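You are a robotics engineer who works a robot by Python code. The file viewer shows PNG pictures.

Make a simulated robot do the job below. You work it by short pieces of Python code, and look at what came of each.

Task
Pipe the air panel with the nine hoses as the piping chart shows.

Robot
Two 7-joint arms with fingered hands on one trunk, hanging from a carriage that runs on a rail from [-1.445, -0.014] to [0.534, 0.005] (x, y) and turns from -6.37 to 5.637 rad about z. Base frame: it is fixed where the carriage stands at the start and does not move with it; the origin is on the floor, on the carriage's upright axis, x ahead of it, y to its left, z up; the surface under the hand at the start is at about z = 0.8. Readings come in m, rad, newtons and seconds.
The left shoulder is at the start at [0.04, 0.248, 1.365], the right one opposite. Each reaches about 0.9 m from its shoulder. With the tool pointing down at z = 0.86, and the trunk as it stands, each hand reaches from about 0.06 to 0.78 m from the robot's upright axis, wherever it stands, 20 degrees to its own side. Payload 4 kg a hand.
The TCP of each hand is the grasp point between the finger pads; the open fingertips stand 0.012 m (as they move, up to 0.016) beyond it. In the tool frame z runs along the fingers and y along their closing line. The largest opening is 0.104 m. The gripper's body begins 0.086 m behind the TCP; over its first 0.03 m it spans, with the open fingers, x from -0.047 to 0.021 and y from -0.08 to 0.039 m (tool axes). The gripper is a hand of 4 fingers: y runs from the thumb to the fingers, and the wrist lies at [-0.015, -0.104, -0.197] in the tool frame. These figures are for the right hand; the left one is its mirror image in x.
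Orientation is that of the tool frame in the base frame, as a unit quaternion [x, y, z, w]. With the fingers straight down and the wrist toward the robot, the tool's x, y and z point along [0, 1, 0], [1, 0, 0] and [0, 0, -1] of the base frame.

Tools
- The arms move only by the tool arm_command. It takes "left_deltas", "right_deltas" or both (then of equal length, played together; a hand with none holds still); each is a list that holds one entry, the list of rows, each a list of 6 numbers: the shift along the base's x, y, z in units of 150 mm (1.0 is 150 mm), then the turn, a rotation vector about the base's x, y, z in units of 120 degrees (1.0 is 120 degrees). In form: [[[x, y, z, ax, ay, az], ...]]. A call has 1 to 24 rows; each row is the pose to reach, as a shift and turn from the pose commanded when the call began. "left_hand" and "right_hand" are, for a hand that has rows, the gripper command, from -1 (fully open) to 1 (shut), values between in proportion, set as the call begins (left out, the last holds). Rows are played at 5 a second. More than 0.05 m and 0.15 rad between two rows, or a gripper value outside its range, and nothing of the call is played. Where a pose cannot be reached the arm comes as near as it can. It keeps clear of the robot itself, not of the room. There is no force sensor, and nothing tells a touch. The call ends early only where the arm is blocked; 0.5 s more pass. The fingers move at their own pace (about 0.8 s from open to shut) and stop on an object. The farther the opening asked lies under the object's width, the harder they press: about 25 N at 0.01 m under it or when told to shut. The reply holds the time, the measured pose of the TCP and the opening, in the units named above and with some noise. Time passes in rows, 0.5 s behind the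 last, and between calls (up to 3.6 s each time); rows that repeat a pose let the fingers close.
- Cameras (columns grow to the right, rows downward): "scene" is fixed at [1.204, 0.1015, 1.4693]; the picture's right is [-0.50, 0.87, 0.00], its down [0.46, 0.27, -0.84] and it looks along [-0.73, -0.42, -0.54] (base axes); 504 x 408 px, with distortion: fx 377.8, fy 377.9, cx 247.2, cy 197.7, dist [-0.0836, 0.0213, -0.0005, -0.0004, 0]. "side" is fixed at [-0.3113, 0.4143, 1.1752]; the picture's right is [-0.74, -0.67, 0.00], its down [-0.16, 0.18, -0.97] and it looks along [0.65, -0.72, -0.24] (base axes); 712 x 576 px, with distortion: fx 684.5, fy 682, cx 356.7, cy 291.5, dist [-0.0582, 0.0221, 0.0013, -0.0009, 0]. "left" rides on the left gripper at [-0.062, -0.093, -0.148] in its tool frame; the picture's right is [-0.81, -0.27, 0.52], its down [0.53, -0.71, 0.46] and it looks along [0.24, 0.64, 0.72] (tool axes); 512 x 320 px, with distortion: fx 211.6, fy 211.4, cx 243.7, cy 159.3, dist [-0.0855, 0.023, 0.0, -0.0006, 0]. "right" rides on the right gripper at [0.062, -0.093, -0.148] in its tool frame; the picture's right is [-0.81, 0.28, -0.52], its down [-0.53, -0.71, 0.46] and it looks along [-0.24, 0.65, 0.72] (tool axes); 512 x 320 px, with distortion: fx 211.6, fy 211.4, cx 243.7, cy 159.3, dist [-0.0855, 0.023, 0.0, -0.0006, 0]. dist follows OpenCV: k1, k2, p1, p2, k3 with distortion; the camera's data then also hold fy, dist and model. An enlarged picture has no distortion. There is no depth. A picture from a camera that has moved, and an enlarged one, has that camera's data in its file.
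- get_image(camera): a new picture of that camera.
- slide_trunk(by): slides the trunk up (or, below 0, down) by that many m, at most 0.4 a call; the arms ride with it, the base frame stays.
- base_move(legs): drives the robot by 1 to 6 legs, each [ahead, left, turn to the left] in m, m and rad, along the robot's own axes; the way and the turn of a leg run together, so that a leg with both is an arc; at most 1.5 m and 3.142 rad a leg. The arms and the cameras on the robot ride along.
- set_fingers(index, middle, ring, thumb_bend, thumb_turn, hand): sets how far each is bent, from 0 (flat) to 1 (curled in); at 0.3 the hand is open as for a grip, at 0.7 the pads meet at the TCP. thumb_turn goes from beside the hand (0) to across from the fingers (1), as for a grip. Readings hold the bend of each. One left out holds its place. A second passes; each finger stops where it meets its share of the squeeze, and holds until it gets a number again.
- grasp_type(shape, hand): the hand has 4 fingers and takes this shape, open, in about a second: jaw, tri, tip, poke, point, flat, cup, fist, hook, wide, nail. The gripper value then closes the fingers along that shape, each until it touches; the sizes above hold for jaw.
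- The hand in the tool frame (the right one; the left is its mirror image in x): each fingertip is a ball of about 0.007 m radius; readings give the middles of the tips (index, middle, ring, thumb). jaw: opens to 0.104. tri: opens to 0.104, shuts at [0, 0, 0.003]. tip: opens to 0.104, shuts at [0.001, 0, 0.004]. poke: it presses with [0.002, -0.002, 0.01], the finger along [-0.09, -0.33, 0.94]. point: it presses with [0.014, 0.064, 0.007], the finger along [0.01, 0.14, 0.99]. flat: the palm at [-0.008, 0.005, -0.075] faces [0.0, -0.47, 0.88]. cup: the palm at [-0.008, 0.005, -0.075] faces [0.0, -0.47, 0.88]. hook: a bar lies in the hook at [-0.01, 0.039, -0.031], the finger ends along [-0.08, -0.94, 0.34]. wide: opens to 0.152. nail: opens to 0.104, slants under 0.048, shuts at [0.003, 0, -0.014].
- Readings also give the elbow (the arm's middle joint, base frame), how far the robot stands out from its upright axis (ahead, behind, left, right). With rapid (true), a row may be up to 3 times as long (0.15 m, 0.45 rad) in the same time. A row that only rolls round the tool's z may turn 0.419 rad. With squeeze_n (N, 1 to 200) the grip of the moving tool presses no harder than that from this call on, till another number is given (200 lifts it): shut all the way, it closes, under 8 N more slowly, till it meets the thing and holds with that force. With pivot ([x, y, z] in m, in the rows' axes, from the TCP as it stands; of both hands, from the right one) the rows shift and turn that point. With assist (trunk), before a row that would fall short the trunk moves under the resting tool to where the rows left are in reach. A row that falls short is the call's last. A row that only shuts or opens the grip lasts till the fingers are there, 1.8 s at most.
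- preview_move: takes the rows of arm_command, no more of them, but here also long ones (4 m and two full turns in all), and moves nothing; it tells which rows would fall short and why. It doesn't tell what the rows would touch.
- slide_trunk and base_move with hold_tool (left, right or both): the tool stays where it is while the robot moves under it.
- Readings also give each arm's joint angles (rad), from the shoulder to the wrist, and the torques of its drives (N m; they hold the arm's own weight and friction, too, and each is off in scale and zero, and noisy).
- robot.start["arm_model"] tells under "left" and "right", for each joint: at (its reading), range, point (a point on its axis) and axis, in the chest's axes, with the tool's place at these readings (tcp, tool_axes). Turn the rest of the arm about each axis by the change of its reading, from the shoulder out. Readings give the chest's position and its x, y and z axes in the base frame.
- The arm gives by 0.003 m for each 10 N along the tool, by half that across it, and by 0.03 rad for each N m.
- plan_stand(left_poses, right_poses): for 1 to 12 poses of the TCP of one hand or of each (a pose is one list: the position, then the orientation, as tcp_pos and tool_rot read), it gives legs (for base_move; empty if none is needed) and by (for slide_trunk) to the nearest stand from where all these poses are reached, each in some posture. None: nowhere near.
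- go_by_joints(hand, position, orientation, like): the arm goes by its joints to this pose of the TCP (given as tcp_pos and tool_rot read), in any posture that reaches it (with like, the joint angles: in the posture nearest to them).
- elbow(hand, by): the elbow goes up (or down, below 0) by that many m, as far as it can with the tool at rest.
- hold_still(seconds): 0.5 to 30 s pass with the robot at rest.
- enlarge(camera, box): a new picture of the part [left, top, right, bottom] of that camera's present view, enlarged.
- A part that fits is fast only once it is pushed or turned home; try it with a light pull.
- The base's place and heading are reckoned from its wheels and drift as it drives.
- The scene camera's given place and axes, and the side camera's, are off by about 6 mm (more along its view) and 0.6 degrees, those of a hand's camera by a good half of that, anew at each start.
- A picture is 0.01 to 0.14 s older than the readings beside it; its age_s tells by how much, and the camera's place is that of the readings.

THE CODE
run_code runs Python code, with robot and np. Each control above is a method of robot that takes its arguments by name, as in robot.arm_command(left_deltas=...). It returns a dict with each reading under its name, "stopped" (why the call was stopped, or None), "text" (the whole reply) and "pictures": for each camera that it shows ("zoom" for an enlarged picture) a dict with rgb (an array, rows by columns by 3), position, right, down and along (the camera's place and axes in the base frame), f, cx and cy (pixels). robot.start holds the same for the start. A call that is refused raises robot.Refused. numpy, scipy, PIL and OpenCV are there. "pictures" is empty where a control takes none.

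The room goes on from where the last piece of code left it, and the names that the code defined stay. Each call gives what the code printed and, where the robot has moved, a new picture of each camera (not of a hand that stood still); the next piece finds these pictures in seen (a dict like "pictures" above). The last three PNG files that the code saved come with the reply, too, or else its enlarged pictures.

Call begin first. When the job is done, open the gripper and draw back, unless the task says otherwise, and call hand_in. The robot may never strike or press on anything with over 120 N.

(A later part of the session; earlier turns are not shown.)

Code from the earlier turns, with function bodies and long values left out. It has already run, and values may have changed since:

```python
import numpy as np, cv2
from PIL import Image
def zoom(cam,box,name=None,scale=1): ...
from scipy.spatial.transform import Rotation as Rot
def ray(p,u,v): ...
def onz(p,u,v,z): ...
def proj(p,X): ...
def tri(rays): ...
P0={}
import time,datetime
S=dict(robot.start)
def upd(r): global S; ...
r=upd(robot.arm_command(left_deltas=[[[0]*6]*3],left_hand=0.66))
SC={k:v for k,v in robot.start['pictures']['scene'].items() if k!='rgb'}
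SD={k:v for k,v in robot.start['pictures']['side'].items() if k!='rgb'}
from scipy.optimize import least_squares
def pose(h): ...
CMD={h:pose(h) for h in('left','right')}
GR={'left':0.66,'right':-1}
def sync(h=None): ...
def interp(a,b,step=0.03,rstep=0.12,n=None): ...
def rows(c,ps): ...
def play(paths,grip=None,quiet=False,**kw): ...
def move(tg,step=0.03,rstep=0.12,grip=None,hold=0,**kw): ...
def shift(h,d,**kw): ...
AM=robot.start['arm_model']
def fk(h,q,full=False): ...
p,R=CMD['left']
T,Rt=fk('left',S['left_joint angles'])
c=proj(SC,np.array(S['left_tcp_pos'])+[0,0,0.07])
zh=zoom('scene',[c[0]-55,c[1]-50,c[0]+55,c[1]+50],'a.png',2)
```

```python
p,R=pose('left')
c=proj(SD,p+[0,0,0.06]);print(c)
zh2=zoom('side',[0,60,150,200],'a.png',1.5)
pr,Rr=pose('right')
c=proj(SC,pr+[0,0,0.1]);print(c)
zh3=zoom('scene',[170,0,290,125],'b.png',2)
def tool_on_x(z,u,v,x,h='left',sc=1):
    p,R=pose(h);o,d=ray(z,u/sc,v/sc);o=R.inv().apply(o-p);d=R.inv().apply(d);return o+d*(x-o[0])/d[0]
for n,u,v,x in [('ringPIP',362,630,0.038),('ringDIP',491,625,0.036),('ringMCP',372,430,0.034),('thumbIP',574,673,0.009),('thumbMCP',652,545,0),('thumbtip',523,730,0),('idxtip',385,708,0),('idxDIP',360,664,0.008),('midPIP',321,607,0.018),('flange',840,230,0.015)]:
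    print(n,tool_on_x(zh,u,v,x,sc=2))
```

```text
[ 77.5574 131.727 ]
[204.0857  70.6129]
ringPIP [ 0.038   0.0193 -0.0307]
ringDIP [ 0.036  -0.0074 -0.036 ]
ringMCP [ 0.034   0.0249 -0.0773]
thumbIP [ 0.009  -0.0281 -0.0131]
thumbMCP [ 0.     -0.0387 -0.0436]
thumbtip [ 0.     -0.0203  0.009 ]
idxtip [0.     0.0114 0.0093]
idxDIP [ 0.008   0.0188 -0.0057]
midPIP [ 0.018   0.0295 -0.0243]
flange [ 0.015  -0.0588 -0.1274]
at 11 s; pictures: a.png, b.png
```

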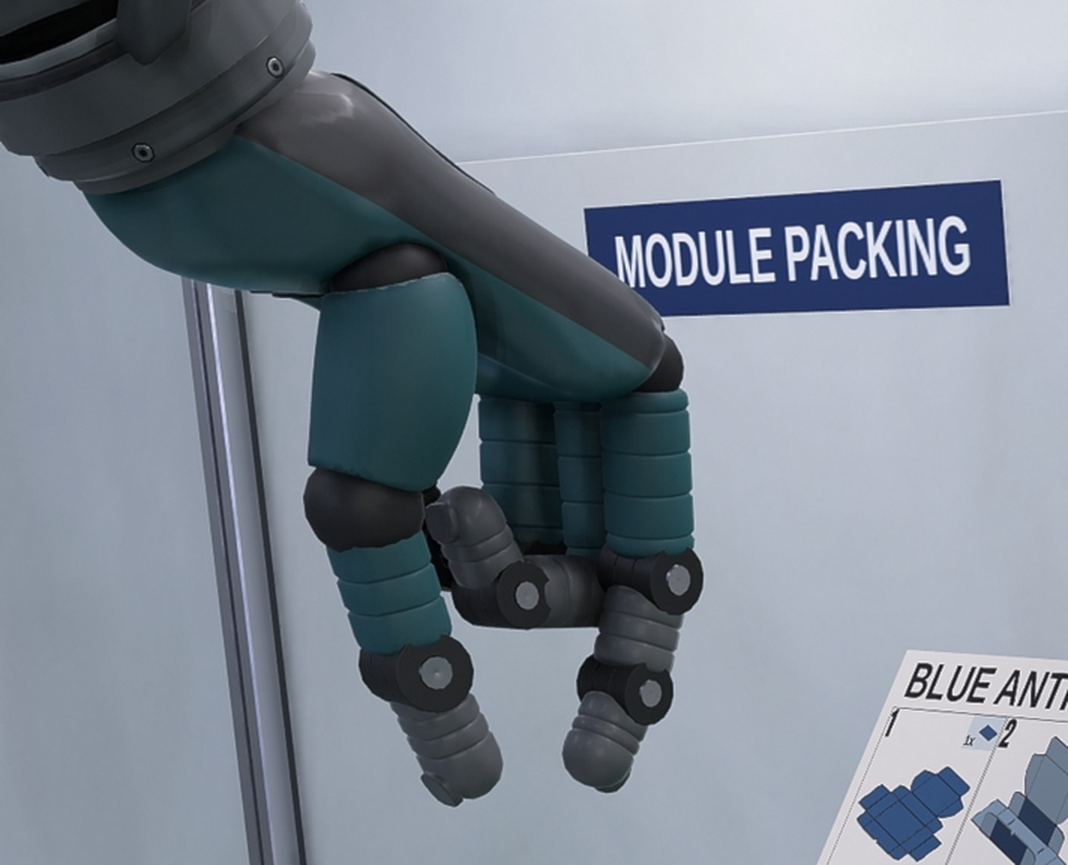

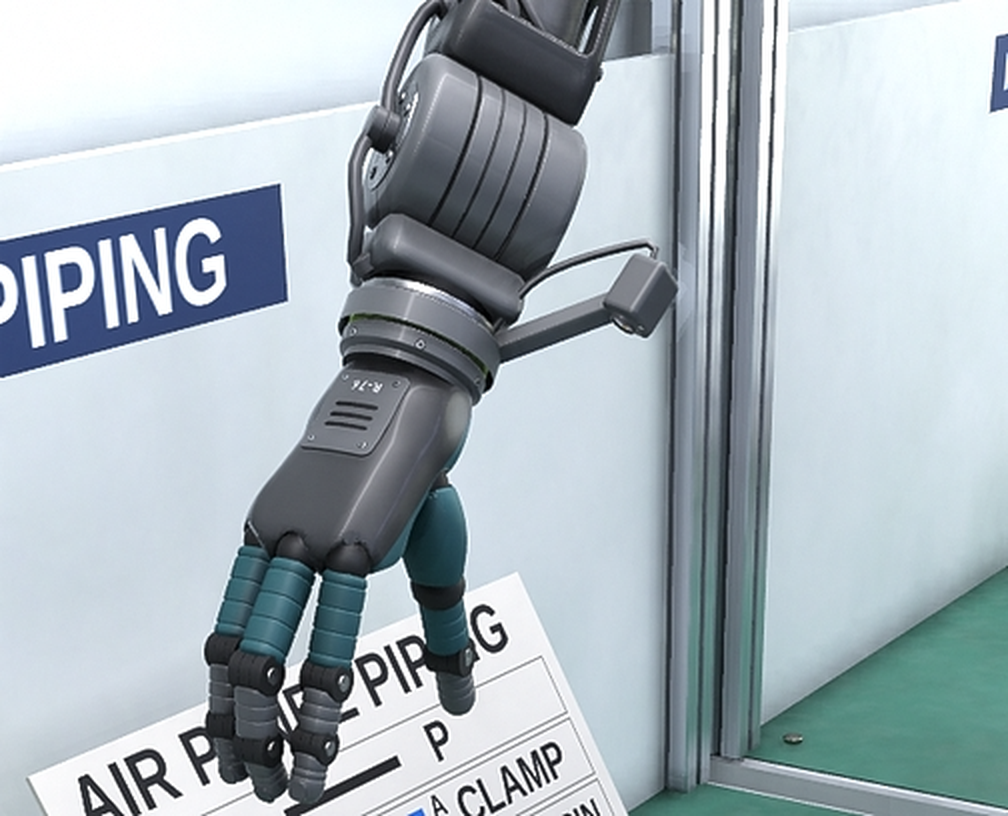

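```python
t0=time.time()
zc1=zoom('scene',[140,70,290,215],'a.png',2); zc2=zoom('side',[400,160,712,440],'b.png',1.5)
print(time.time()-t0)
LIM={h:np.array(AM[h]['range']) for h in AM}
def toolR(h,s,n,al):
    # pen grip: s stem direction, n side on which the hand lies, al angle between tool z and stem
    s=np.array(s,float);s/=np.linalg.norm(s);n=np.array(n,float);n=n-s*(n@s);n/=np.linalg.norm(n);a=np.radians(al)
    z=np.cos(a)*s-np.sin(a)*n; x=-np.sin(a)*s-np.cos(a)*n
    if h=='left': x=-x
    return Rot.from_matrix(np.stack([x,np.cross(z,x),z],1))
def az(d): return np.array([np.cos(np.radians(d)),np.sin(np.radians(d)),0.])
DOWN=np.array([0,0,-1.]);UP=-DOWN
def ik(h,p,R,stand,q0,it=60):
    Rb=Rot.from_euler('z',stand[1],degrees=True).as_matrix();c=np.array([stand[0],0.0096*stand[0],stand[2]])
    pt=Rb.T@(p-c);Rt=Rb.T@R.as_matrix();q=np.array(q0,float);lo,hi=LIM[h].T;mid=(lo+hi)/2;half=(hi-lo)/2
    for i in range(it):
        T,Rc,P,A=fk(h,q,True)
        e=np.r_[pt-T,0.3*cv2.Rodrigues(Rt@Rc.T)[0].ravel()]
        J=np.vstack([np.cross(A,T-P).T,0.3*A.T]);Ji=J.T@np.linalg.inv(J@J.T+1e-4*np.eye(6))
        x=(q-mid)/half;dq=Ji@e
        if i<it-8: dq=dq-(np.eye(7)-Ji@J)@(0.5*x**5)
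        m=np.abs(dq).max();q=np.clip(q+dq*min(1,0.4/(m+1e-9)),lo,hi)
    T,Rc,P,A=fk(h,q,True);err=np.linalg.norm(np.r_[pt-T,0.3*cv2.Rodrigues(Rt@Rc.T)[0].ravel()])
    return q,err,np.minimum(q-lo,hi-q).min(),(P@Rb.T+c)
Q0={'left':[0.5,0.5,-0.3,1.6,0,-0.8,0.2],'right':[0.5,0.5,0.3,1.6,0,-0.8,-0.2]}
for h in Q0:
    T,Rc,P,A=fk(h,Q0[h],True);print(h,T,Rc.T,P[3])
    T,Rc,P,A=fk(h,np.zeros(7),True);print(h,'zero',T,Rc.T,P,A)
```

```text
2.5579593181610107
left [ 0.7289  0.3452 -0.2401] [[-0.0264  0.9259  0.3768]
 [ 0.8321 -0.1886  0.5216]
 [ 0.554   0.3273 -0.7655]] [ 0.2044  0.3959 -0.2397]
left zero [ 0.0047  0.2332 -0.8965] [[ 0.      1.     -0.0002]
 [ 0.7985 -0.0001 -0.6019]
 [-0.6019 -0.0001 -0.7985]] [[ 0.04    0.1765  0.    ]
 [ 0.04    0.2483  0.    ]
 [ 0.04    0.2483 -0.0974]
 [ 0.0707  0.2482 -0.3245]
 [ 0.04    0.2482 -0.437 ]
 [ 0.04    0.2482 -0.676 ]
 [ 0.04    0.2482 -0.731 ]] [[ 0.     -1.      0.    ]
 [ 1.      0.     -0.0001]
 [ 0.      0.      1.    ]
 [-0.0001 -1.      0.0001]
 [ 0.0002  0.0001  1.    ]
 [-0.0001 -1.      0.0002]
 [ 0.0002  0.0002  1.    ]]
right [ 0.6615 -0.6273 -0.1068] [[ 0.4227  0.7893 -0.4454]
 [ 0.7689 -0.0523  0.6372]
 [ 0.4796 -0.6118 -0.629 ]] [ 0.2002 -0.4119 -0.232 ]
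right zero [ 0.0047 -0.2333 -0.8964] [[ 0.0001  1.      0.0001]
 [ 0.7986 -0.     -0.6019]
 [-0.6019  0.0001 -0.7986]] [[ 0.04   -0.1765  0.    ]
 [ 0.04   -0.2483  0.    ]
 [ 0.04   -0.2483 -0.0973]
 [ 0.0708 -0.2484 -0.3245]
 [ 0.04   -0.2483 -0.437 ]
 [ 0.0401 -0.2484 -0.676 ]
 [ 0.04   -0.2484 -0.731 ]] [[ 0.     -1.      0.    ]
 [-1.      0.     -0.    ]
 [ 0.     -0.     -1.    ]
 [-0.0001 -1.     -0.    ]
 [ 0.0001  0.     -1.    ]
 [-0.     -1.      0.    ]
 [-0.      0.     -1.    ]]
at 11 s; pictures: a.png, b.png
```

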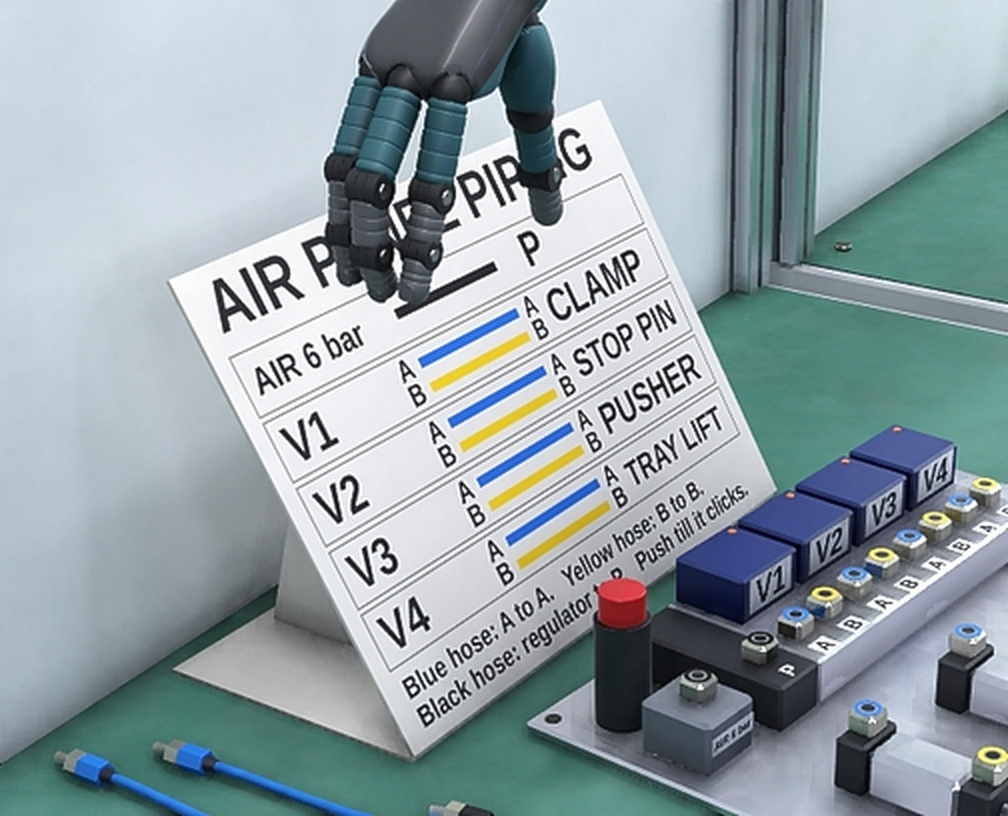

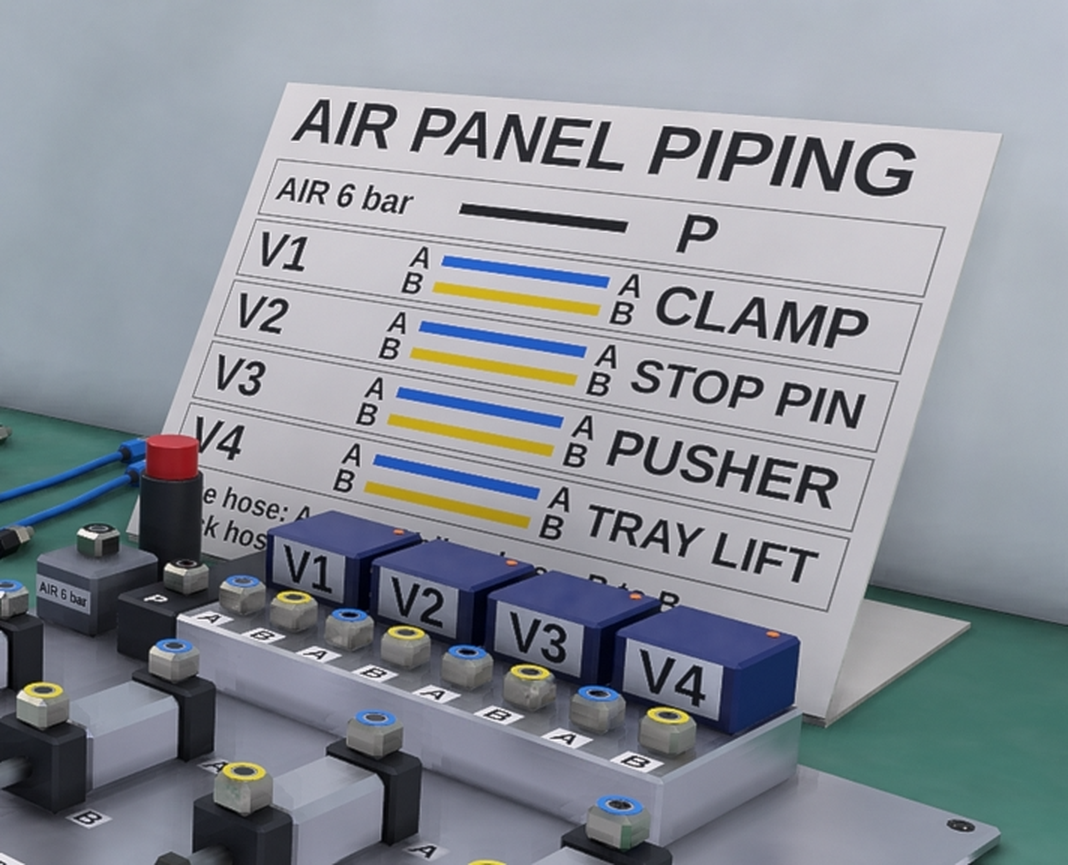

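```python
for n,a,b in [('chartTL',(168,278),(288,83)),('chartTR',(599,100),(1002,133)),('chartBL',(413,755),(128,537)),('V1 FL',(745,566),(267,531)),('V4 FR',(955,447),(733,660)),('V4 BR',(900,426),(798,636)),('V1 BL',(677,556),(329,510))]:
    X,e=tri([ray(zc1,a[0]/2,a[1]/2),ray(zc2,b[0]/1.5,b[1]/1.5)]);print(n,X,np.round(e,4))
print('wall',onz(zc1,0,763/2,0.8),onz(zc1,730/2,294/2,0.8))
print('chart base',onz(zc1,174/2,669/2,0.8),onz(zc1,413/2,758/2,0.8),onz(zc2,826/1.5,727/1.5,0.8),onz(zc2,971/1.5,624/1.5,0.8))
print('edge',onz(SC,262,400,0.8),onz(SC,358,212,0.8))
Q0={'left':np.array([0.0,0.6,-0.5,1.8,0,-0.8,0.3]),'right':np.array([0.0,0.6,0.5,1.8,0,-0.8,-0.3])}
for h in Q0:
    T,Rc,P,A=fk(h,Q0[h],True);print(h,T,Rc.T,P[3])
```

```text
chartTL [ 0.4013 -0.6851  1.0645] [0.0016 0.0016]
chartTR [-0.014  -0.6691  1.0629] [0.004 0.004]
chartBL [ 0.4068 -0.5396  0.8047] [0.0002 0.0002]
V1 FL [ 0.229  -0.4189  0.8751] [0.0023 0.0023]
V4 FR [-0.0119 -0.3904  0.8699] [0.005 0.005]
V4 BR [-0.0215 -0.4357  0.8708] [0.0045 0.0045]
V1 BL [ 0.2267 -0.4684  0.8719] [0.0017 0.0017]
wall [ 0.5273 -0.7454  0.8   ] [-0.334  -0.7402  0.8   ]
chart base [ 0.3967 -0.7298  0.8   ] [ 0.404  -0.5419  0.8   ] [-0.007  -0.5337  0.8   ] [-0.0122 -0.7306  0.8   ]
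edge [ 0.8705 -0.0595  0.8   ] [ 0.1878 -0.0818  0.8   ]
left [ 0.5105  0.2489 -0.5064] [[ 0.318   0.8955  0.3113]
 [ 0.9193 -0.3715  0.1296]
 [ 0.2317  0.245  -0.9414]] [ 0.067   0.4193 -0.2762]
right [ 0.5201 -0.7015 -0.2058] [[ 0.318   0.6147 -0.7218]
 [ 0.9193 -0.0138  0.3933]
 [ 0.2318 -0.7886 -0.5695]] [ 0.067  -0.4437 -0.2594]
at 11 s; pictures: none, as the robot has not moved
```

```python
Q0={h:np.array([0.0,0.6,-0.5,1.8,0,-0.8,0.3]) for h in('left','right')}
def scan(items,xs,hs,zs):
    out=[]
    for x in xs:
        for hd in hs:
            for z in zs:
                res=[ik(h,p,R,(x,hd,z),Q0[h],40) for h,p,R in items]
                m=min((r[2] if r[1]<0.002 else -r[1]) for r in res)
                out.append((m,x,hd,z,res))
    out.sort(key=lambda o:-o[0]);return out
def show(out,n=4):
    for m,x,hd,z,res in out[:n]:
        print(round(m,2),x,hd,z,[ (np.round(r[0],1).tolist(),np.round(r[3][3],2).tolist()) for r in res])
al=45
t0=time.time()
for nm,a,b in [('K',(0.450,-0.465),(0.42,-0.177)),('B2',(0.516,-0.68),(0.524,-0.225)),('Y4',(0.814,-0.61),(0.77,-0.15))]:
    print(nm)
    show(scan([('right',np.r_[a,0.81],toolR('right',(0,-1,0),UP,al)),('left',np.r_[b,0.81],toolR('left',(0,1,0),UP,al))],[0,0.15,0.3,0.45],[-90,-60,-40,-20],[1.25,1.36]))
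for nm,a,ra,b,lb in [('K','P',180,'AIR',0),('2A','2A',210,'SA',30),('4B','4B',210,'TB',45),('1A','1A',225,'CA',100)]:
    print(nm)
    show(scan([('right',P0[a]+[0,0,0.025],toolR('right',DOWN,az(ra),al)),('left',P0[b]+[0,0,0.025],toolR('left',DOWN,az(lb),al))],[-0.3,-0.15,0,0.15,0.3],[-90,-60,-40,-20],[1.25,1.36]))
print(time.time()-t0)
```

```text
K
0.18 0 -40 1.36 [([0.6, 0.1, -1.1, 0.9, -0.4, -0.8, 0.4], [0.02, -0.34, 1.1]), ([0.3, -0.2, -0.6, 0.9, -0.8, -1.8, 1.0], [0.23, 0.02, 1.07])]
0.11 0 -60 1.25 [([0.9, -0.2, -1.4, 0.9, -0.1, -0.8, 0.2], [0.0, -0.32, 1.05]), ([0.0, -0.3, -0.1, 1.7, -1.3, -1.9, 0.6], [0.17, 0.01, 0.94])]
0.09 0 -40 1.25 [([0.6, 0.2, -1.0, 1.3, -0.3, -1.0, 0.2], [-0.0, -0.37, 0.99]), ([0.2, -0.3, -0.4, 1.3, -1.2, -1.9, 0.7], [0.19, 0.02, 0.96])]
0.05 0.15 -60 1.36 [([0.4, 0.1, -1.1, 1.2, -0.5, -0.7, 0.2], [0.01, -0.3, 1.07]), ([-0.1, -0.3, -0.4, 1.3, -1.1, -2.0, 1.1], [0.29, 0.03, 1.05])]
B2
0.11 0.15 -40 1.36 [([0.6, 0.3, -0.8, 0.7, -0.2, -0.3, 0.0], [0.13, -0.4, 1.12]), ([0.5, -0.3, -0.9, 0.6, -0.4, -1.9, 1.3], [0.4, -0.04, 1.11])]
0.03 0.15 -60 1.25 [([1.0, -0.1, -1.2, 0.5, 0.3, -0.4, -0.3], [0.13, -0.37, 1.08]), ([0.1, -0.3, -0.2, 1.5, -1.3, -2.0, 0.7], [0.31, -0.02, 0.95])]
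0.0 0.15 -40 1.25 [([0.6, 0.5, -0.8, 1.2, 0.1, -0.7, -0.2], [0.08, -0.44, 1.02]), ([0.3, -0.4, -0.5, 1.2, -1.1, -2.0, 0.8], [0.34, -0.01, 0.98])]
-0.01 0.3 -60 1.36 [([0.7, 0.3, -1.0, 0.9, 0.1, -0.3, -0.2], [0.15, -0.37, 1.12]), ([0.1, -0.4, -0.4, 1.1, -1.0, -2.0, 1.2], [0.44, -0.02, 1.07])]
Y4
0.15 0.3 -40 1.25 [([1.0, 0.0, -1.0, 0.5, -0.0, -0.6, 0.1], [0.39, -0.38, 1.08]), ([0.2, -0.3, -0.4, 1.4, -1.1, -1.9, 0.6], [0.51, 0.04, 0.95])]
0.1 0.45 -40 1.36 [([0.5, 0.3, -0.8, 1.0, -0.3, -0.5, 0.1], [0.4, -0.39, 1.1]), ([0.1, -0.3, -0.6, 1.2, -1.1, -1.9, 1.0], [0.6, 0.05, 1.06])]
0.1 0.3 -20 1.25 [([0.6, 0.5, -0.6, 1.2, -0.1, -0.8, 0.0], [0.36, -0.44, 1.02]), ([0.5, -0.3, -0.9, 1.0, -0.7, -1.9, 0.8], [0.54, 0.05, 1.0])]
0.02 0.45 -60 1.25 [([0.9, 0.1, -1.2, 0.9, 0.1, -0.6, -0.1], [0.38, -0.37, 1.04]), ([-0.2, -0.4, -0.3, 1.8, -1.4, -2.0, 0.7], [0.56, 0.06, 0.95])]
K
0.6 0.15 -90 1.36 [([-0.0, 0.2, -0.8, 1.7, 0.0, -0.6, 1.2], [-0.15, -0.05, 1.04]), ([-0.2, 0.9, -0.5, 1.9, 1.0, -0.3, 0.6], [0.64, -0.02, 1.15])]
0.59 0.3 -90 1.36 [([-0.2, 0.5, -0.6, 1.9, 0.5, -0.5, 0.8], [-0.09, -0.0, 1.07]), ([-0.2, 0.5, -0.6, 1.9, 0.4, -0.5, 0.8], [0.68, -0.01, 1.06])]
0.54 0 -60 1.36 [([-0.1, 0.1, -0.7, 1.7, -0.5, -0.7, 1.8], [-0.22, -0.17, 1.04]), ([0.3, 0.4, -0.6, 1.3, 1.5, -0.9, -0.3], [0.4, 0.04, 1.09])]
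0.5 0 -60 1.25 [([-0.0, 0.2, -0.7, 2.0, -0.4, -1.1, 1.6], [-0.22, -0.2, 0.93]), ([0.4, 0.6, -0.6, 1.6, 1.4, -1.0, 0.1], [0.44, 0.06, 1.0])]
2A
0.69 -0.15 -40 1.36 [([-0.2, 0.3, -0.4, 1.8, 0.1, -0.6, 1.1], [-0.36, -0.28, 1.05]), ([0.4, 0.4, -0.6, 1.3, 1.4, -0.8, -0.1], [0.21, 0.16, 1.08])]
0.65 -0.3 -40 1.25 [([0.3, 0.2, -0.7, 1.7, 0.1, -0.9, 1.4], [-0.37, -0.35, 0.96]), ([0.7, 0.4, -0.5, 1.0, 1.5, -1.1, -0.2], [0.13, 0.11, 1.04])]
0.63 -0.15 -60 1.36 [([0.2, 0.2, -0.8, 1.6, 0.3, -0.6, 1.0], [-0.35, -0.25, 1.05]), ([-0.1, 0.7, -0.3, 1.6, 1.5, -0.6, 0.0], [0.27, 0.18, 1.11])]
0.61 0 -60 1.36 [([-0.2, 0.5, -0.5, 1.9, 0.6, -0.5, 0.7], [-0.33, -0.21, 1.07]), ([-0.2, 0.7, -0.5, 1.9, 0.8, -0.5, 0.6], [0.39, 0.2, 1.09])]
4B
0.64 -0.3 -40 1.36 [([-0.2, 0.3, -0.4, 1.9, 0.1, -0.6, 1.2], [-0.52, -0.27, 1.05]), ([0.1, 0.6, -0.4, 1.5, 1.3, -0.6, 0.1], [0.05, 0.25, 1.09])]
0.64 -0.3 -60 1.36 [([0.1, 0.2, -0.8, 1.6, 0.2, -0.6, 1.0], [-0.52, -0.24, 1.04]), ([-0.4, 0.9, -0.1, 1.8, 1.6, -0.3, 0.1], [0.13, 0.26, 1.17])]
0.53 0.3 -90 1.36 [([-0.2, 0.7, -0.0, 1.6, 1.8, -1.2, -0.6], [-0.17, -0.01, 1.12]), ([-0.5, 0.1, -1.2, 1.8, -1.3, -1.2, 2.4], [0.56, 0.1, 1.06])]
0.47 -0.3 -60 1.25 [([0.2, 0.3, -0.8, 1.9, 0.2, -0.9, 1.2], [-0.52, -0.27, 0.94]), ([-0.5, 0.6, 0.3, 2.0, 1.2, -0.8, 0.3], [0.05, 0.26, 1.0])]
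1A
0.49 -0.3 -40 1.36 [([0.6, 0.1, -0.9, 1.0, 0.7, -0.4, 0.8], [-0.29, -0.37, 1.11]), ([-0.2, 0.1, -0.6, 1.8, -0.8, -0.9, 2.0], [-0.13, 0.19, 1.04])]
0.48 -0.15 -60 1.36 [([0.5, 0.2, -1.0, 1.2, 0.9, -0.5, 0.6], [-0.28, -0.32, 1.08]), ([-0.4, 0.1, -0.7, 1.9, -1.2, -1.2, 2.4], [0.03, 0.19, 1.06])]
0.44 -0.3 -40 1.25 [([0.6, 0.2, -0.8, 1.3, 0.6, -0.7, 1.0], [-0.31, -0.39, 1.0]), ([-0.1, 0.1, -0.7, 2.1, -0.7, -1.2, 1.8], [-0.11, 0.19, 0.93])]
0.44 -0.15 -40 1.36 [([0.1, 0.4, -0.5, 1.6, 0.7, -0.6, 0.7], [-0.29, -0.34, 1.06]), ([-0.3, 0.0, -0.9, 1.8, -1.1, -1.1, 2.3], [-0.03, 0.2, 1.04])]
17.573349952697754
at 11 s; pictures: none, as the robot has not moved
```

```python
upd(robot.slide_trunk(by=0.10));sync()
upd(robot.grasp_type(shape='tip',hand='right'))
R0=Rot.from_quat([0.70710678,0.70710678,0,0])
def stand(): 
    c=S['chest position'];ax=np.array(S['chest axes'])[0];return (c[0],np.degrees(np.arctan2(ax[1],ax[0])),c[2])
def gbj(h,p,R,like=None):
    if like is None:
        like,err,m,P=ik(h,np.array(p),R,stand(),Q0[h]);print(h,'ik',like,err,m,P[3])
    r=upd(robot.go_by_joints(hand=h,position=[float(x) for x in p],orientation=[float(x) for x in R.as_quat()],like=[float(x) for x in like]))
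    CMD[h]=(np.array(p,float),R);print(r['stopped'],S[h+'_tcp_pos'],S[h+'_joint angles'],S[h+'_elbow'])
gbj('right',[0.40,-0.24,1.13],R0)
gbj('left',[0.40,0.24,1.13],R0)
print(S['text'])
```

```text
right ik [ 0.1361  1.1553 -0.5776  2.4444  0.4319 -1.295   1.0675] 1.8619006149354548e-16 0.06887652218657747 [ 0.0854 -0.5384  1.3224]
None [0.3983, -0.239, 1.1306] [0.122, 1.152, -0.569, 2.442, 0.424, -1.288, 1.061] [0.0864, -0.5389, 1.3206]
left ik [ 0.1283  1.15   -0.5734  2.4409  0.4266 -1.2931  1.0634] 6.206335383118183e-17 0.0724052231233312 [0.0842 0.5376 1.3224]
None [0.3992, 0.2395, 1.1313] [0.11, 1.14, -0.548, 2.447, 0.429, -1.304, 1.051] [0.0843, 0.5353, 1.3172]
time: 19.4
left_tcp_pos: [0.3992, 0.2395, 1.1313]
left_tool_rot: [0.707, 0.707, -0.001, 0.0]
left_opening: 0.0165
left_shape: tip
left_bend: [0.63, 0.93, 0.95, 0.63, 1.0]
left_fingertips: [[0.0002, 0.016, 0.0031], [0.0098, -0.0036, -0.0475], [0.0249, -0.0071, -0.0559], [-0.0002, -0.0168, 0.0032]]
left_joint angles: [0.11, 1.14, -0.548, 2.447, 0.429, -1.304, 1.051]
left_joint torques: [7.27, 6.91, 6.99, 4.53, -0.43, 0.26, 0.01]
left_elbow: [0.0843, 0.5353, 1.3172]
right_tcp_pos: [0.3985, -0.2393, 1.1306]
right_tool_rot: [0.705, 0.709, 0.0, 0.0]
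right_opening: 0.1042
right_shape: tip
right_bend: [0.3, 0.93, 0.95, 0.3, 0.97]
right_fingertips: [[-0.0004, 0.0582, 0.0023], [-0.0099, -0.0033, -0.0472], [-0.0255, -0.0075, -0.0546], [0.0008, -0.0598, 0.0019]]
right_joint angles: [0.124, 1.155, -0.565, 2.445, 0.433, -1.292, 1.059]
right_joint torques: [7.54, 7.22, 6.27, 3.42, -0.6, 0.38, -0.07]
right_elbow: [0.0832, -0.5393, 1.3215]
trunk travel left (down, up): [-0.587, 0.176]
robot x, y, heading: [-0.0005, 0.0018, -0.0]
stands out: [0.467, 0.094, 0.614, 0.616]
chest position: [-0.0004, 0.0001, 1.4648]
chest axes: [[1.0, 0.0, 0.0], [0.0, 1.0, 0.0], [0.0, 0.0, 1.0]]
at 19 s; pictures: scene, right, left, side
```

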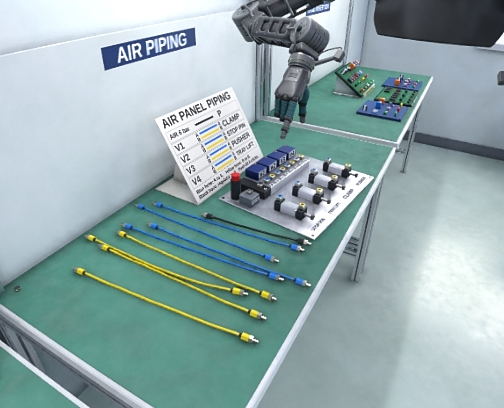

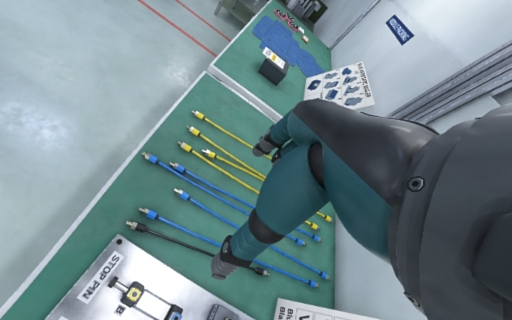

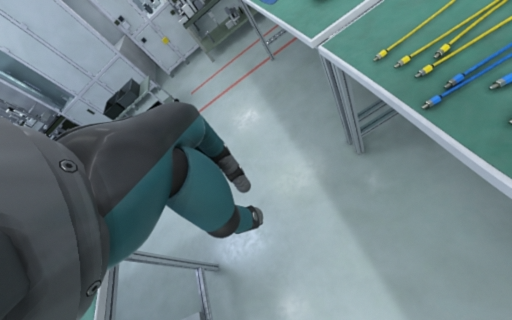

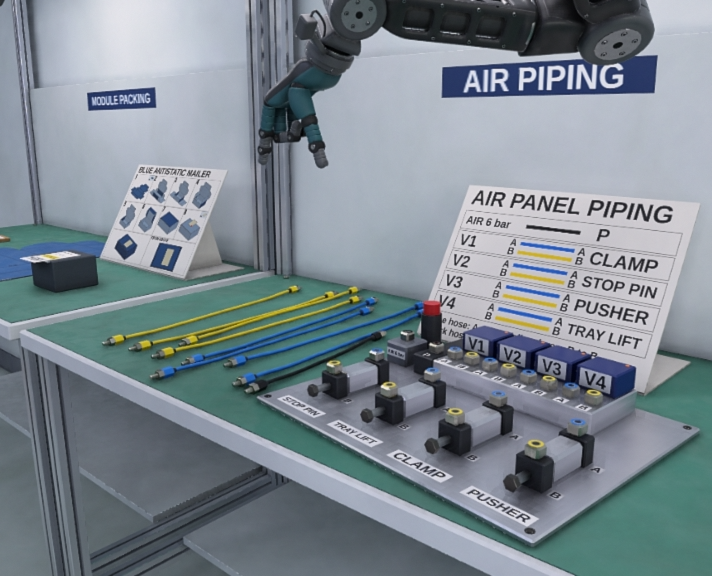

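```python
r=upd(robot.base_move(legs=[[0.15,0,0],[0,0,-np.pi/2]]));sync();print(r['text'])
```

```text
time: 24.5
left_tcp_pos: [0.3852, -0.4002, 1.1304]
left_tool_rot: [1.0, -0.004, 0.0, -0.001]
left_opening: 0.0165
left_shape: tip
left_bend: [0.63, 0.93, 0.95, 0.63, 1.0]
left_fingertips: [[0.0002, 0.016, 0.0031], [0.0098, -0.0036, -0.0475], [0.0249, -0.0071, -0.0559], [-0.0002, -0.0168, 0.0032]]
left_joint angles: [0.112, 1.138, -0.548, 2.445, 0.431, -1.307, 1.047]
left_joint torques: [6.18, 8.63, 6.95, 4.88, -0.56, 0.42, 0.15]
left_elbow: [0.6853, -0.0848, 1.3168]
right_tcp_pos: [-0.094, -0.398, 1.1301]
right_tool_rot: [1.0, -0.001, 0.001, 0.001]
right_opening: 0.1042
right_shape: tip
right_bend: [0.3, 0.93, 0.95, 0.3, 0.97]
right_fingertips: [[-0.0004, 0.0582, 0.0023], [-0.0099, -0.0033, -0.0472], [-0.0255, -0.0075, -0.0546], [0.0008, -0.0598, 0.0019]]
right_joint angles: [0.126, 1.154, -0.565, 2.445, 0.433, -1.292, 1.059]
right_joint torques: [7.81, 7.17, 6.33, 3.44, -0.55, 0.28, -0.16]
right_elbow: [-0.3909, -0.0782, 1.3191]
trunk travel left (down, up): [-0.586, 0.177]
robot x, y, heading: [0.1552, 0.0016, -1.579]
stands out: [0.467, 0.094, 0.614, 0.616]
chest position: [0.1494, 0.0004, 1.4633]
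chest axes: [[-0.0068, -1.0, 0.0], [1.0, -0.0068, -0.0001], [0.0001, 0.0, 1.0]]
at 25 s; pictures: scene, right, left, side
```

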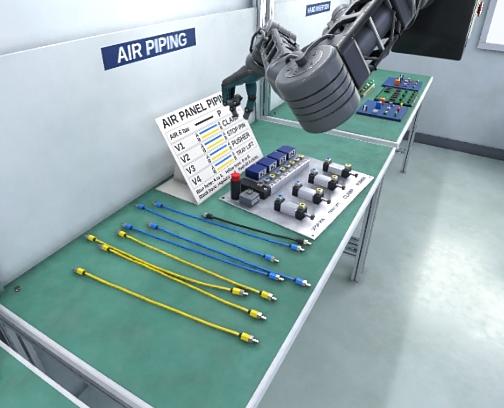

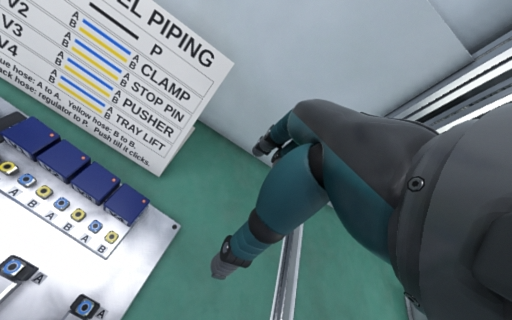

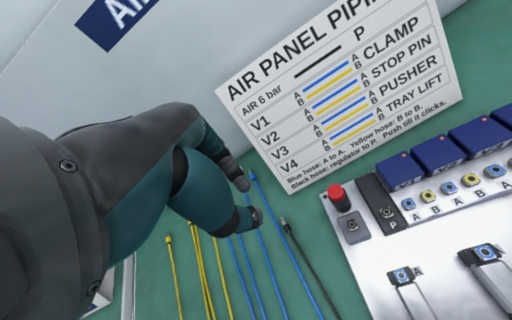

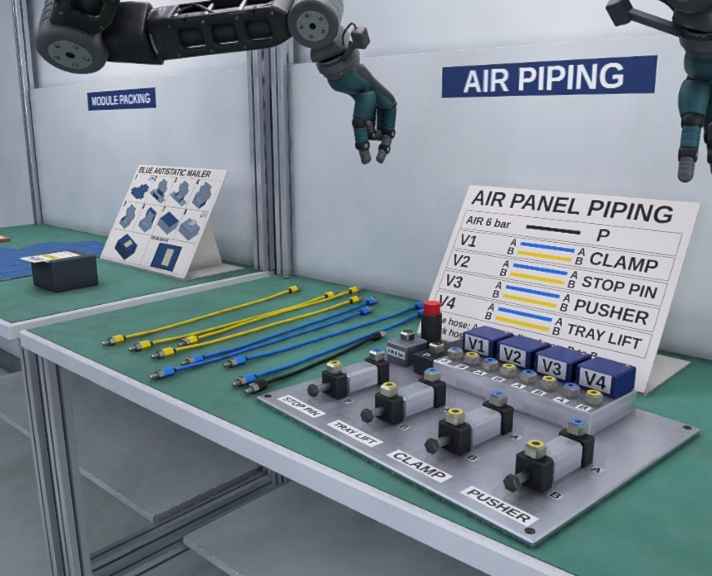

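```python
upd(robot.slide_trunk(by=-0.06));sync()
AL=45
move({'left':(np.array([0.27,-0.30,0.97]),toolR('left',DOWN,az(0),AL)),'right':(np.array([0.03,-0.30,0.97]),toolR('right',DOWN,az(180),AL))},grip={'right':0.66})
print(S['text'])
def snap(cam):
    return robot.get_image(camera=cam)['pictures'][cam]
def zoomat(cam,X,half=25,name=None,scale=1,p=None):
    if p is None: p={'scene':SC,'side':SD}.get(cam) or snap(cam)
    c=proj(p,X);W,H={'scene':(504,408),'side':(712,576)}.get(cam,(512,320));hh=half*H/W
    c=np.clip(c,[half,hh],[W-half,H-hh])
    return zoom(cam,[c[0]-half,c[1]-hh,c[0]+half,c[1]+hh],name,scale)
za=zoomat('left',P0['1A'],45,'a.png',2);zb=zoomat('right',P0['CA'],45,'b.png',2)
print({a:b for a,b in za.items() if a!='rgb'})
```

```text
left at [ 0.2705 -0.299   0.9684] err mm [ 0.5  1.  -1.6] deg [-0.3  -0.33 -0.12] open 0.0165
right at [ 0.0295 -0.2993  0.9691] err mm [-0.5  0.7 -0.9] deg [ 0.11 -0.18  0.04] open 0.0196
time: 27.7
left_tcp_pos: [0.2705, -0.299, 0.9684]
left_tool_rot: [0.925, -0.002, -0.38, 0.002]
left_opening: 0.0165
left_shape: tip
left_bend: [0.63, 0.93, 0.95, 0.63, 1.0]
left_fingertips: [[0.0002, 0.016, 0.0031], [0.0098, -0.0036, -0.0475], [0.0249, -0.0071, -0.0559], [-0.0002, -0.0168, 0.0032]]
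left_joint angles: [-0.503, 1.012, -0.494, 2.265, 0.101, -0.318, 1.443]
left_joint torques: [1.27, 5.66, 4.69, 7.57, -0.08, 0.81, 0.06]
left_elbow: [0.6641, 0.0237, 1.2263]
right_tcp_pos: [0.0295, -0.2993, 0.9691]
right_tool_rot: [0.923, 0.0, 0.384, -0.001]
right_opening: 0.0196
right_shape: tip
right_bend: [0.68, 0.93, 0.95, 0.62, 1.0]
right_fingertips: [[0.0009, 0.0113, 0.0033], [-0.0091, -0.005, -0.0478], [-0.0248, -0.0075, -0.0564], [0.0003, -0.0131, 0.0005]]
right_joint angles: [-0.454, 1.019, -0.536, 2.258, 0.11, -0.323, 1.454]
right_joint torques: [2.42, 6.43, 3.29, 5.63, -0.05, 0.85, -0.08]
right_elbow: [-0.3686, 0.0196, 1.2277]
left joints allow a turn about the tool's z of: [5.236, -2.443]
right joints allow a turn about the tool's z of: [2.443, -5.411]
trunk travel left (down, up): [-0.526, 0.237]
robot x, y, heading: [0.1552, 0.0016, -1.577]
stands out: [0.345, 0.099, 0.598, 0.598]
chest position: [0.15, 0.0015, 1.403]
chest axes: [[-0.0059, -1.0, 0.0001], [1.0, -0.0059, 0.0001], [-0.0001, 0.0001, 1.0]]
{'position': array([ 0.3312, -0.205 ,  1.1177]), 'right': array([-0.9392,  0.2778,  0.2016]), 'down': array([ 0.0586,  0.7087, -0.7031]), 'along': array([-0.3382, -0.6485, -0.6819]), 'f': 1189.1, 'cx': 276.4, 'cy': -19.2, 'age_s': 0.04}
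at 28 s; pictures: scene, right, left, side, a.png, b.png
```

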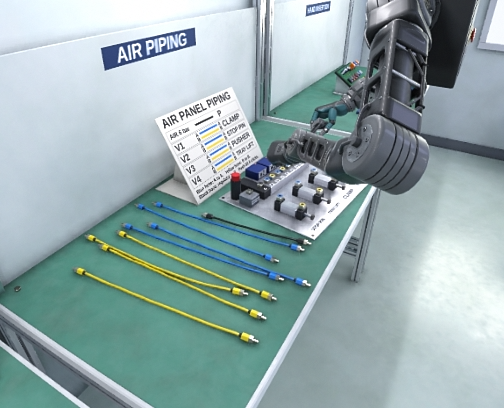

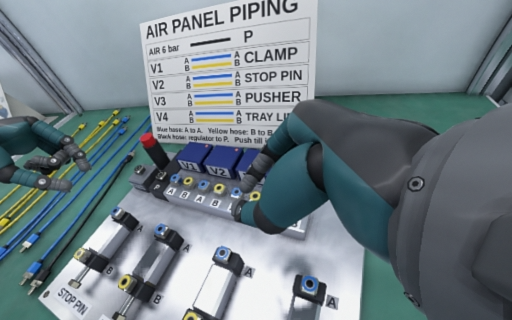

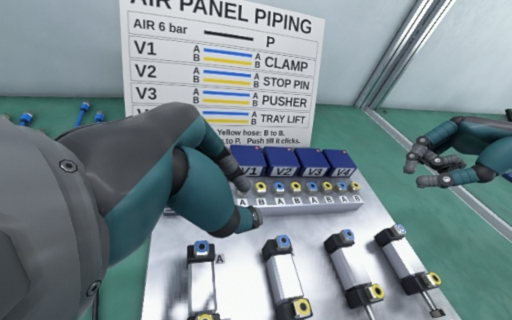

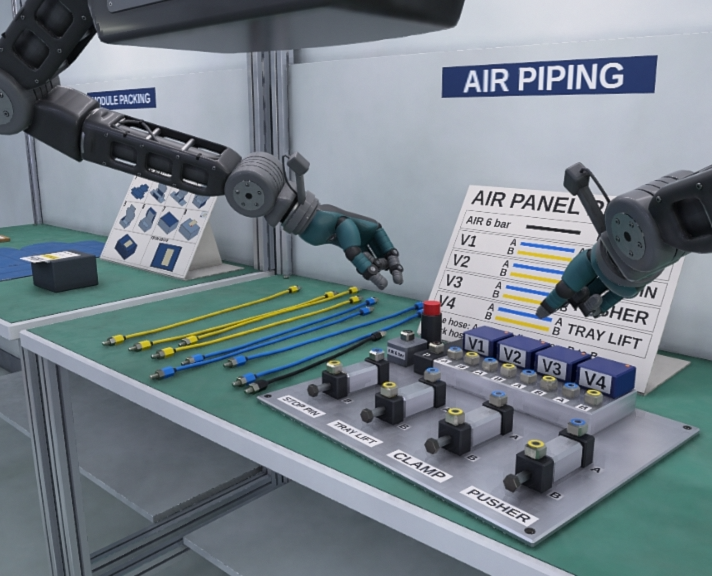

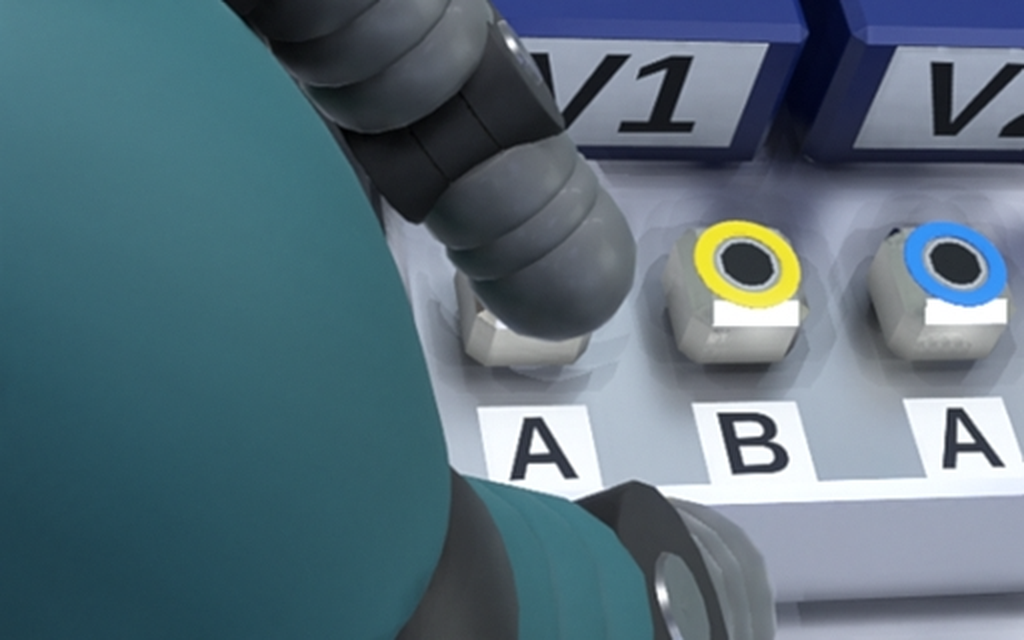

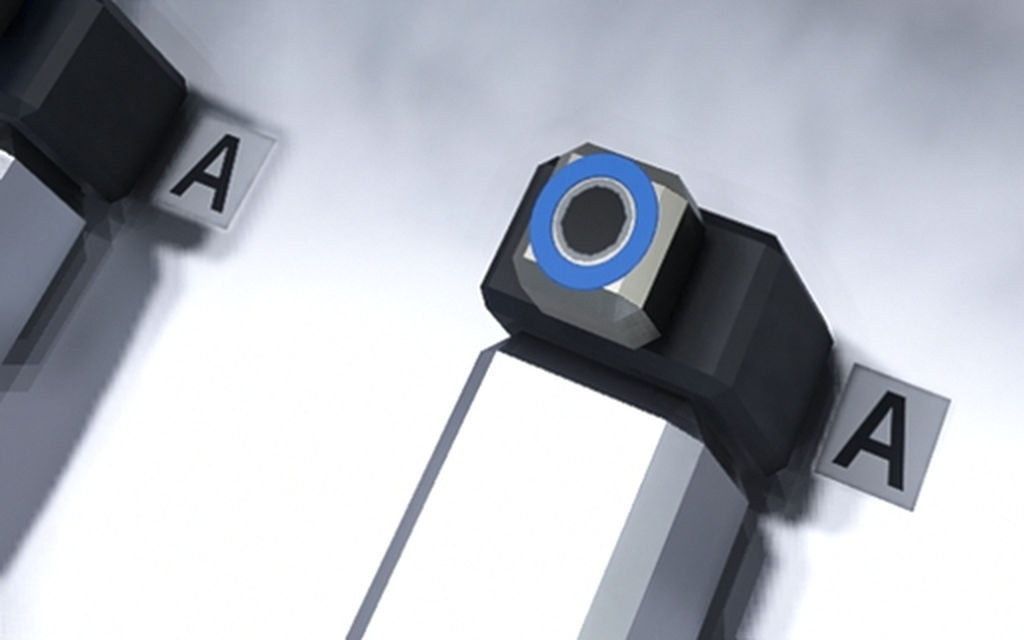

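```python
from scipy import ndimage as ndi
SZ={'scene':(504,408),'side':(712,576),'left':(512,320),'right':(512,320)}
def rectify(z,X,half=0.02,res=0.0002,ax=None):
    g=np.arange(-half,half+res/2,res);xx,yy=np.meshgrid(g,g)
    e1,e2=ax if ax is not None else (np.array([1.,0,0]),np.array([0,1.,0]))
    uv=proj(z,X+xx.reshape(-1,1)*e1+yy.reshape(-1,1)*e2).astype(np.float32)
    return cv2.remap(z['rgb'],uv[:,0].reshape(xx.shape),uv[:,1].reshape(xx.shape),cv2.INTER_CUBIC,borderValue=(128,128,128)),g
def colscore(im,col):
    f=im.astype(np.float32);r,g,b=f[...,0],f[...,1],f[...,2]
    if col=='A': return np.clip((b-r)/(b+20),0,1)*np.clip((g-r)/25,0,1)*np.clip((b-g)/25,0,1)
    if col=='B': return np.clip((np.minimum(r,g)-b)/(np.maximum(r,g)+20),0,1)
RO=0.0078
def findring(z,X,col,search=0.011,dbg=None):
    res=0.0002;im,g=rectify(z,X,search+0.011,res)
    k=np.arange(-50,51)*res;rr=np.hypot(*np.meshgrid(k,k))
    gray=im.astype(np.float32).mean(2)/255
    if col in 'AB':
        sc=colscore(im,col);T=((rr>0.0052)&(rr<RO)).astype(np.float32)
    else:
        sc=gray;T=(((rr>0.0038)&(rr<0.0048))*1.0+(rr>RO)*0.5).astype(np.float32)
    m=cv2.matchTemplate(sc,T,cv2.TM_CCOEFF_NORMED);j,i=np.unravel_index(m.argmax(),m.shape);c=np.array([i+50.,j+50.]);q=m.max()
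    th=np.linspace(0,2*np.pi,72,endpoint=False);d=np.stack([np.cos(th),np.sin(th)],1)
    rs=np.arange(0.0062,0.0095,0.00005)/res if col in 'AB' else np.arange(0.003,0.0056,0.00005)/res
    for it in range(2):
        pts=c+d[:,None,:]*rs[None,:,None];v=ndi.map_coordinates(sc,[pts[...,1],pts[...,0]],order=1)
        if col in 'AB': gr=-ndi.gaussian_filter1d(v,4,axis=1,order=1,mode='nearest')
        else: gr=ndi.gaussian_filter1d(v,3,axis=1,mode='nearest')
        e=c+d*rs[gr.argmax(1)][:,None]
        o=least_squares(lambda x:np.hypot(*(e-x[:2]).T)-x[2],np.r_[c,rs.mean()],loss='cauchy',f_scale=0.7);c=o.x[:2]
    inl=(np.abs(o.fun)<1.3).mean()
    Y=X+np.array([g[0]+c[0]*res,g[0]+c[1]*res,0])
    if dbg is not None:
        v=im.copy();cv2.circle(v,(int(c[0]*16),int(c[1]*16)),int(o.x[2]*16),(255,0,0),1,cv2.LINE_AA,4);cv2.putText(v,'%.2f %.2f'%(q,inl),(2,14),0,0.5,(255,0,255),1);dbg.append(v)
    return Y,q,inl,o.x[2]*res
def montage(ims,name,cols=6):
    h=max(i.shape[0] for i in ims);w=max(i.shape[1] for i in ims);n=-(-len(ims)//cols);cols=min(cols,len(ims))
    M=np.zeros((n*h,cols*w,3),np.uint8)
    for k,i in enumerate(ims): M[k//cols*h:k//cols*h+i.shape[0],k%cols*w:k%cols*w+i.shape[1]]=i
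    Image.fromarray(M).save(name)
def pcol(k): return 'K' if k in('AIR','P') else k[-1]
PORTS=[k for k in P0 if k!='red']
def camR(p):
    return Rot.from_matrix(np.stack([p['right'],p['down'],p['along']],1))
def survey(cam,PP,half=80,dbg=None,search=0.011):
    p=snap(cam);W,H=SZ[cam];hh=half*H/W
    uv={k:proj(p,PP[k]) for k in PP if (PP[k]-p['position'])@p['along']>0.05}
    todo=[k for k in uv if 12<uv[k][0]<W-12 and 12<uv[k][1]<H-12];obs={};zs=[]
    while todo:
        best=None
        for k in todo:
            for dx in(-0.6,0,0.6):
                for dy in(-0.5,0,0.5):
                    c=np.clip(uv[k]+[dx*half,dy*hh],[half,hh],[W-half,H-hh])
                    ins=[j for j in todo if abs(uv[j][0]-c[0])<half-11 and abs(uv[j][1]-c[1])<hh-11]
                    if best is None or len(ins)>len(best[1]): best=(c,ins)
        c,ins=best
        if not ins: break
        z=zoom(cam,[c[0]-half,c[1]-hh,c[0]+half,c[1]+hh]);zs.append(z)
        for k in ins:
            todo.remove(k);Y,q,inl,rad=findring(z,PP[k],pcol(k),search,dbg)
            if dbg is not None: cv2.putText(dbg[-1],k,(2,34),0,0.6,(255,0,255),2)
            u=proj(z,Y);obs[k]=dict(xy=np.array([(u[0]-z['cx'])/z['f'],(u[1]-z['cy'])/z['f']]),q=q,inl=inl,rad=rad,Y=Y)
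    return dict(cam=cam,pos=np.mean([z['position'] for z in zs],0),R=Rot.concatenate([camR(z) for z in zs]).mean(),obs=obs,n=len(zs),tcp=pose(cam) if cam in CMD else None)
PP={k:np.r_[P0[k][:2],0.8525] for k in PORTS}
dbg=[];V=[survey('left',PP,dbg=dbg),survey('right',PP,dbg=dbg)]
montage(dbg,'a.png',7)
for v in V:
    print(v['cam'],v['n'])
    for k,o in v['obs'].items(): print(k,np.round((o['Y']-PP[k])*1e3,1),round(o['q'],2),round(o['inl'],2),round(o['rad']*1e3,2))
```

```text
left 3
1A [-5.8 -8.9  0. ] 0.18 0.19 7.45
1B [-5.2 -9.7  0. ] 0.87 0.74 8.57
2A [-6.7 -9.1  0. ] 0.88 0.89 8.38
2B [-6.5 -9.3  0. ] 0.86 0.82 8.56
3A [-7.1 -8.5  0. ] 0.86 0.96 8.51
3B [-7.3 -7.6  0. ] 0.84 0.88 8.79
4A [-8.  -7.9  0. ] 0.85 0.88 8.58
4B [-8.  -7.1  0. ] 0.86 0.81 8.44
TA [-7.9 -6.8  0. ] 0.88 0.92 8.32
CA [-8.4 -7.   0. ] 0.9 0.93 8.21
AIR [  1.8 -10.9   0. ] 0.28 0.49 3.62
P [-11.4   7.4   0. ] 0.14 0.35 3.81
SA [-3.8 -8.3  0. ] 0.9 0.93 8.3
CB [-9.1 -3.2  0. ] 0.89 0.65 8.19
PA [-11.7  -6.    0. ] 0.81 0.76 8.33
PB [-11.   -3.2   0. ] 0.87 0.82 8.35
right 5
AIR [-10.3  -0.7   0. ] 0.17 0.64 5.51
P [ -2.5 -12.9   0. ] 0.32 1.0 4.5
1A [ -4.1 -12.9   0. ] 0.64 0.64 8.55
1B [0.4 6.4 0. ] 1.0 1.0 6.2
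2A [ -4.8 -13.6   0. ] 0.53 0.96 8.62
2B [ -4.7 -14.    0. ] 0.44 0.86 8.41
3A [ -5.5 -13.8   0. ] 0.55 0.72 8.42
3B [ -5.7 -13.2   0. ] 0.75 0.79 8.28
4A [-9.6 -6.9  0. ] 0.22 0.28 7.75
TA [ -3.9 -11.4   0. ] 0.86 0.94 8.54
4B [-12. -12.   0.] 0.0 1.0 6.2
CA [ -4.8 -12.2   0. ] 0.88 0.93 8.28
SA [  0.6 -12.2   0. ] 0.83 0.81 8.51
SB [ -1.  -10.3   0. ] 0.82 0.71 8.6
TB [-4.1 -8.5  0. ] 0.87 0.79 8.45
PA [ -8.1 -11.6   0. ] 0.9 1.0 8.23
at 28 s; pictures: a.png
```

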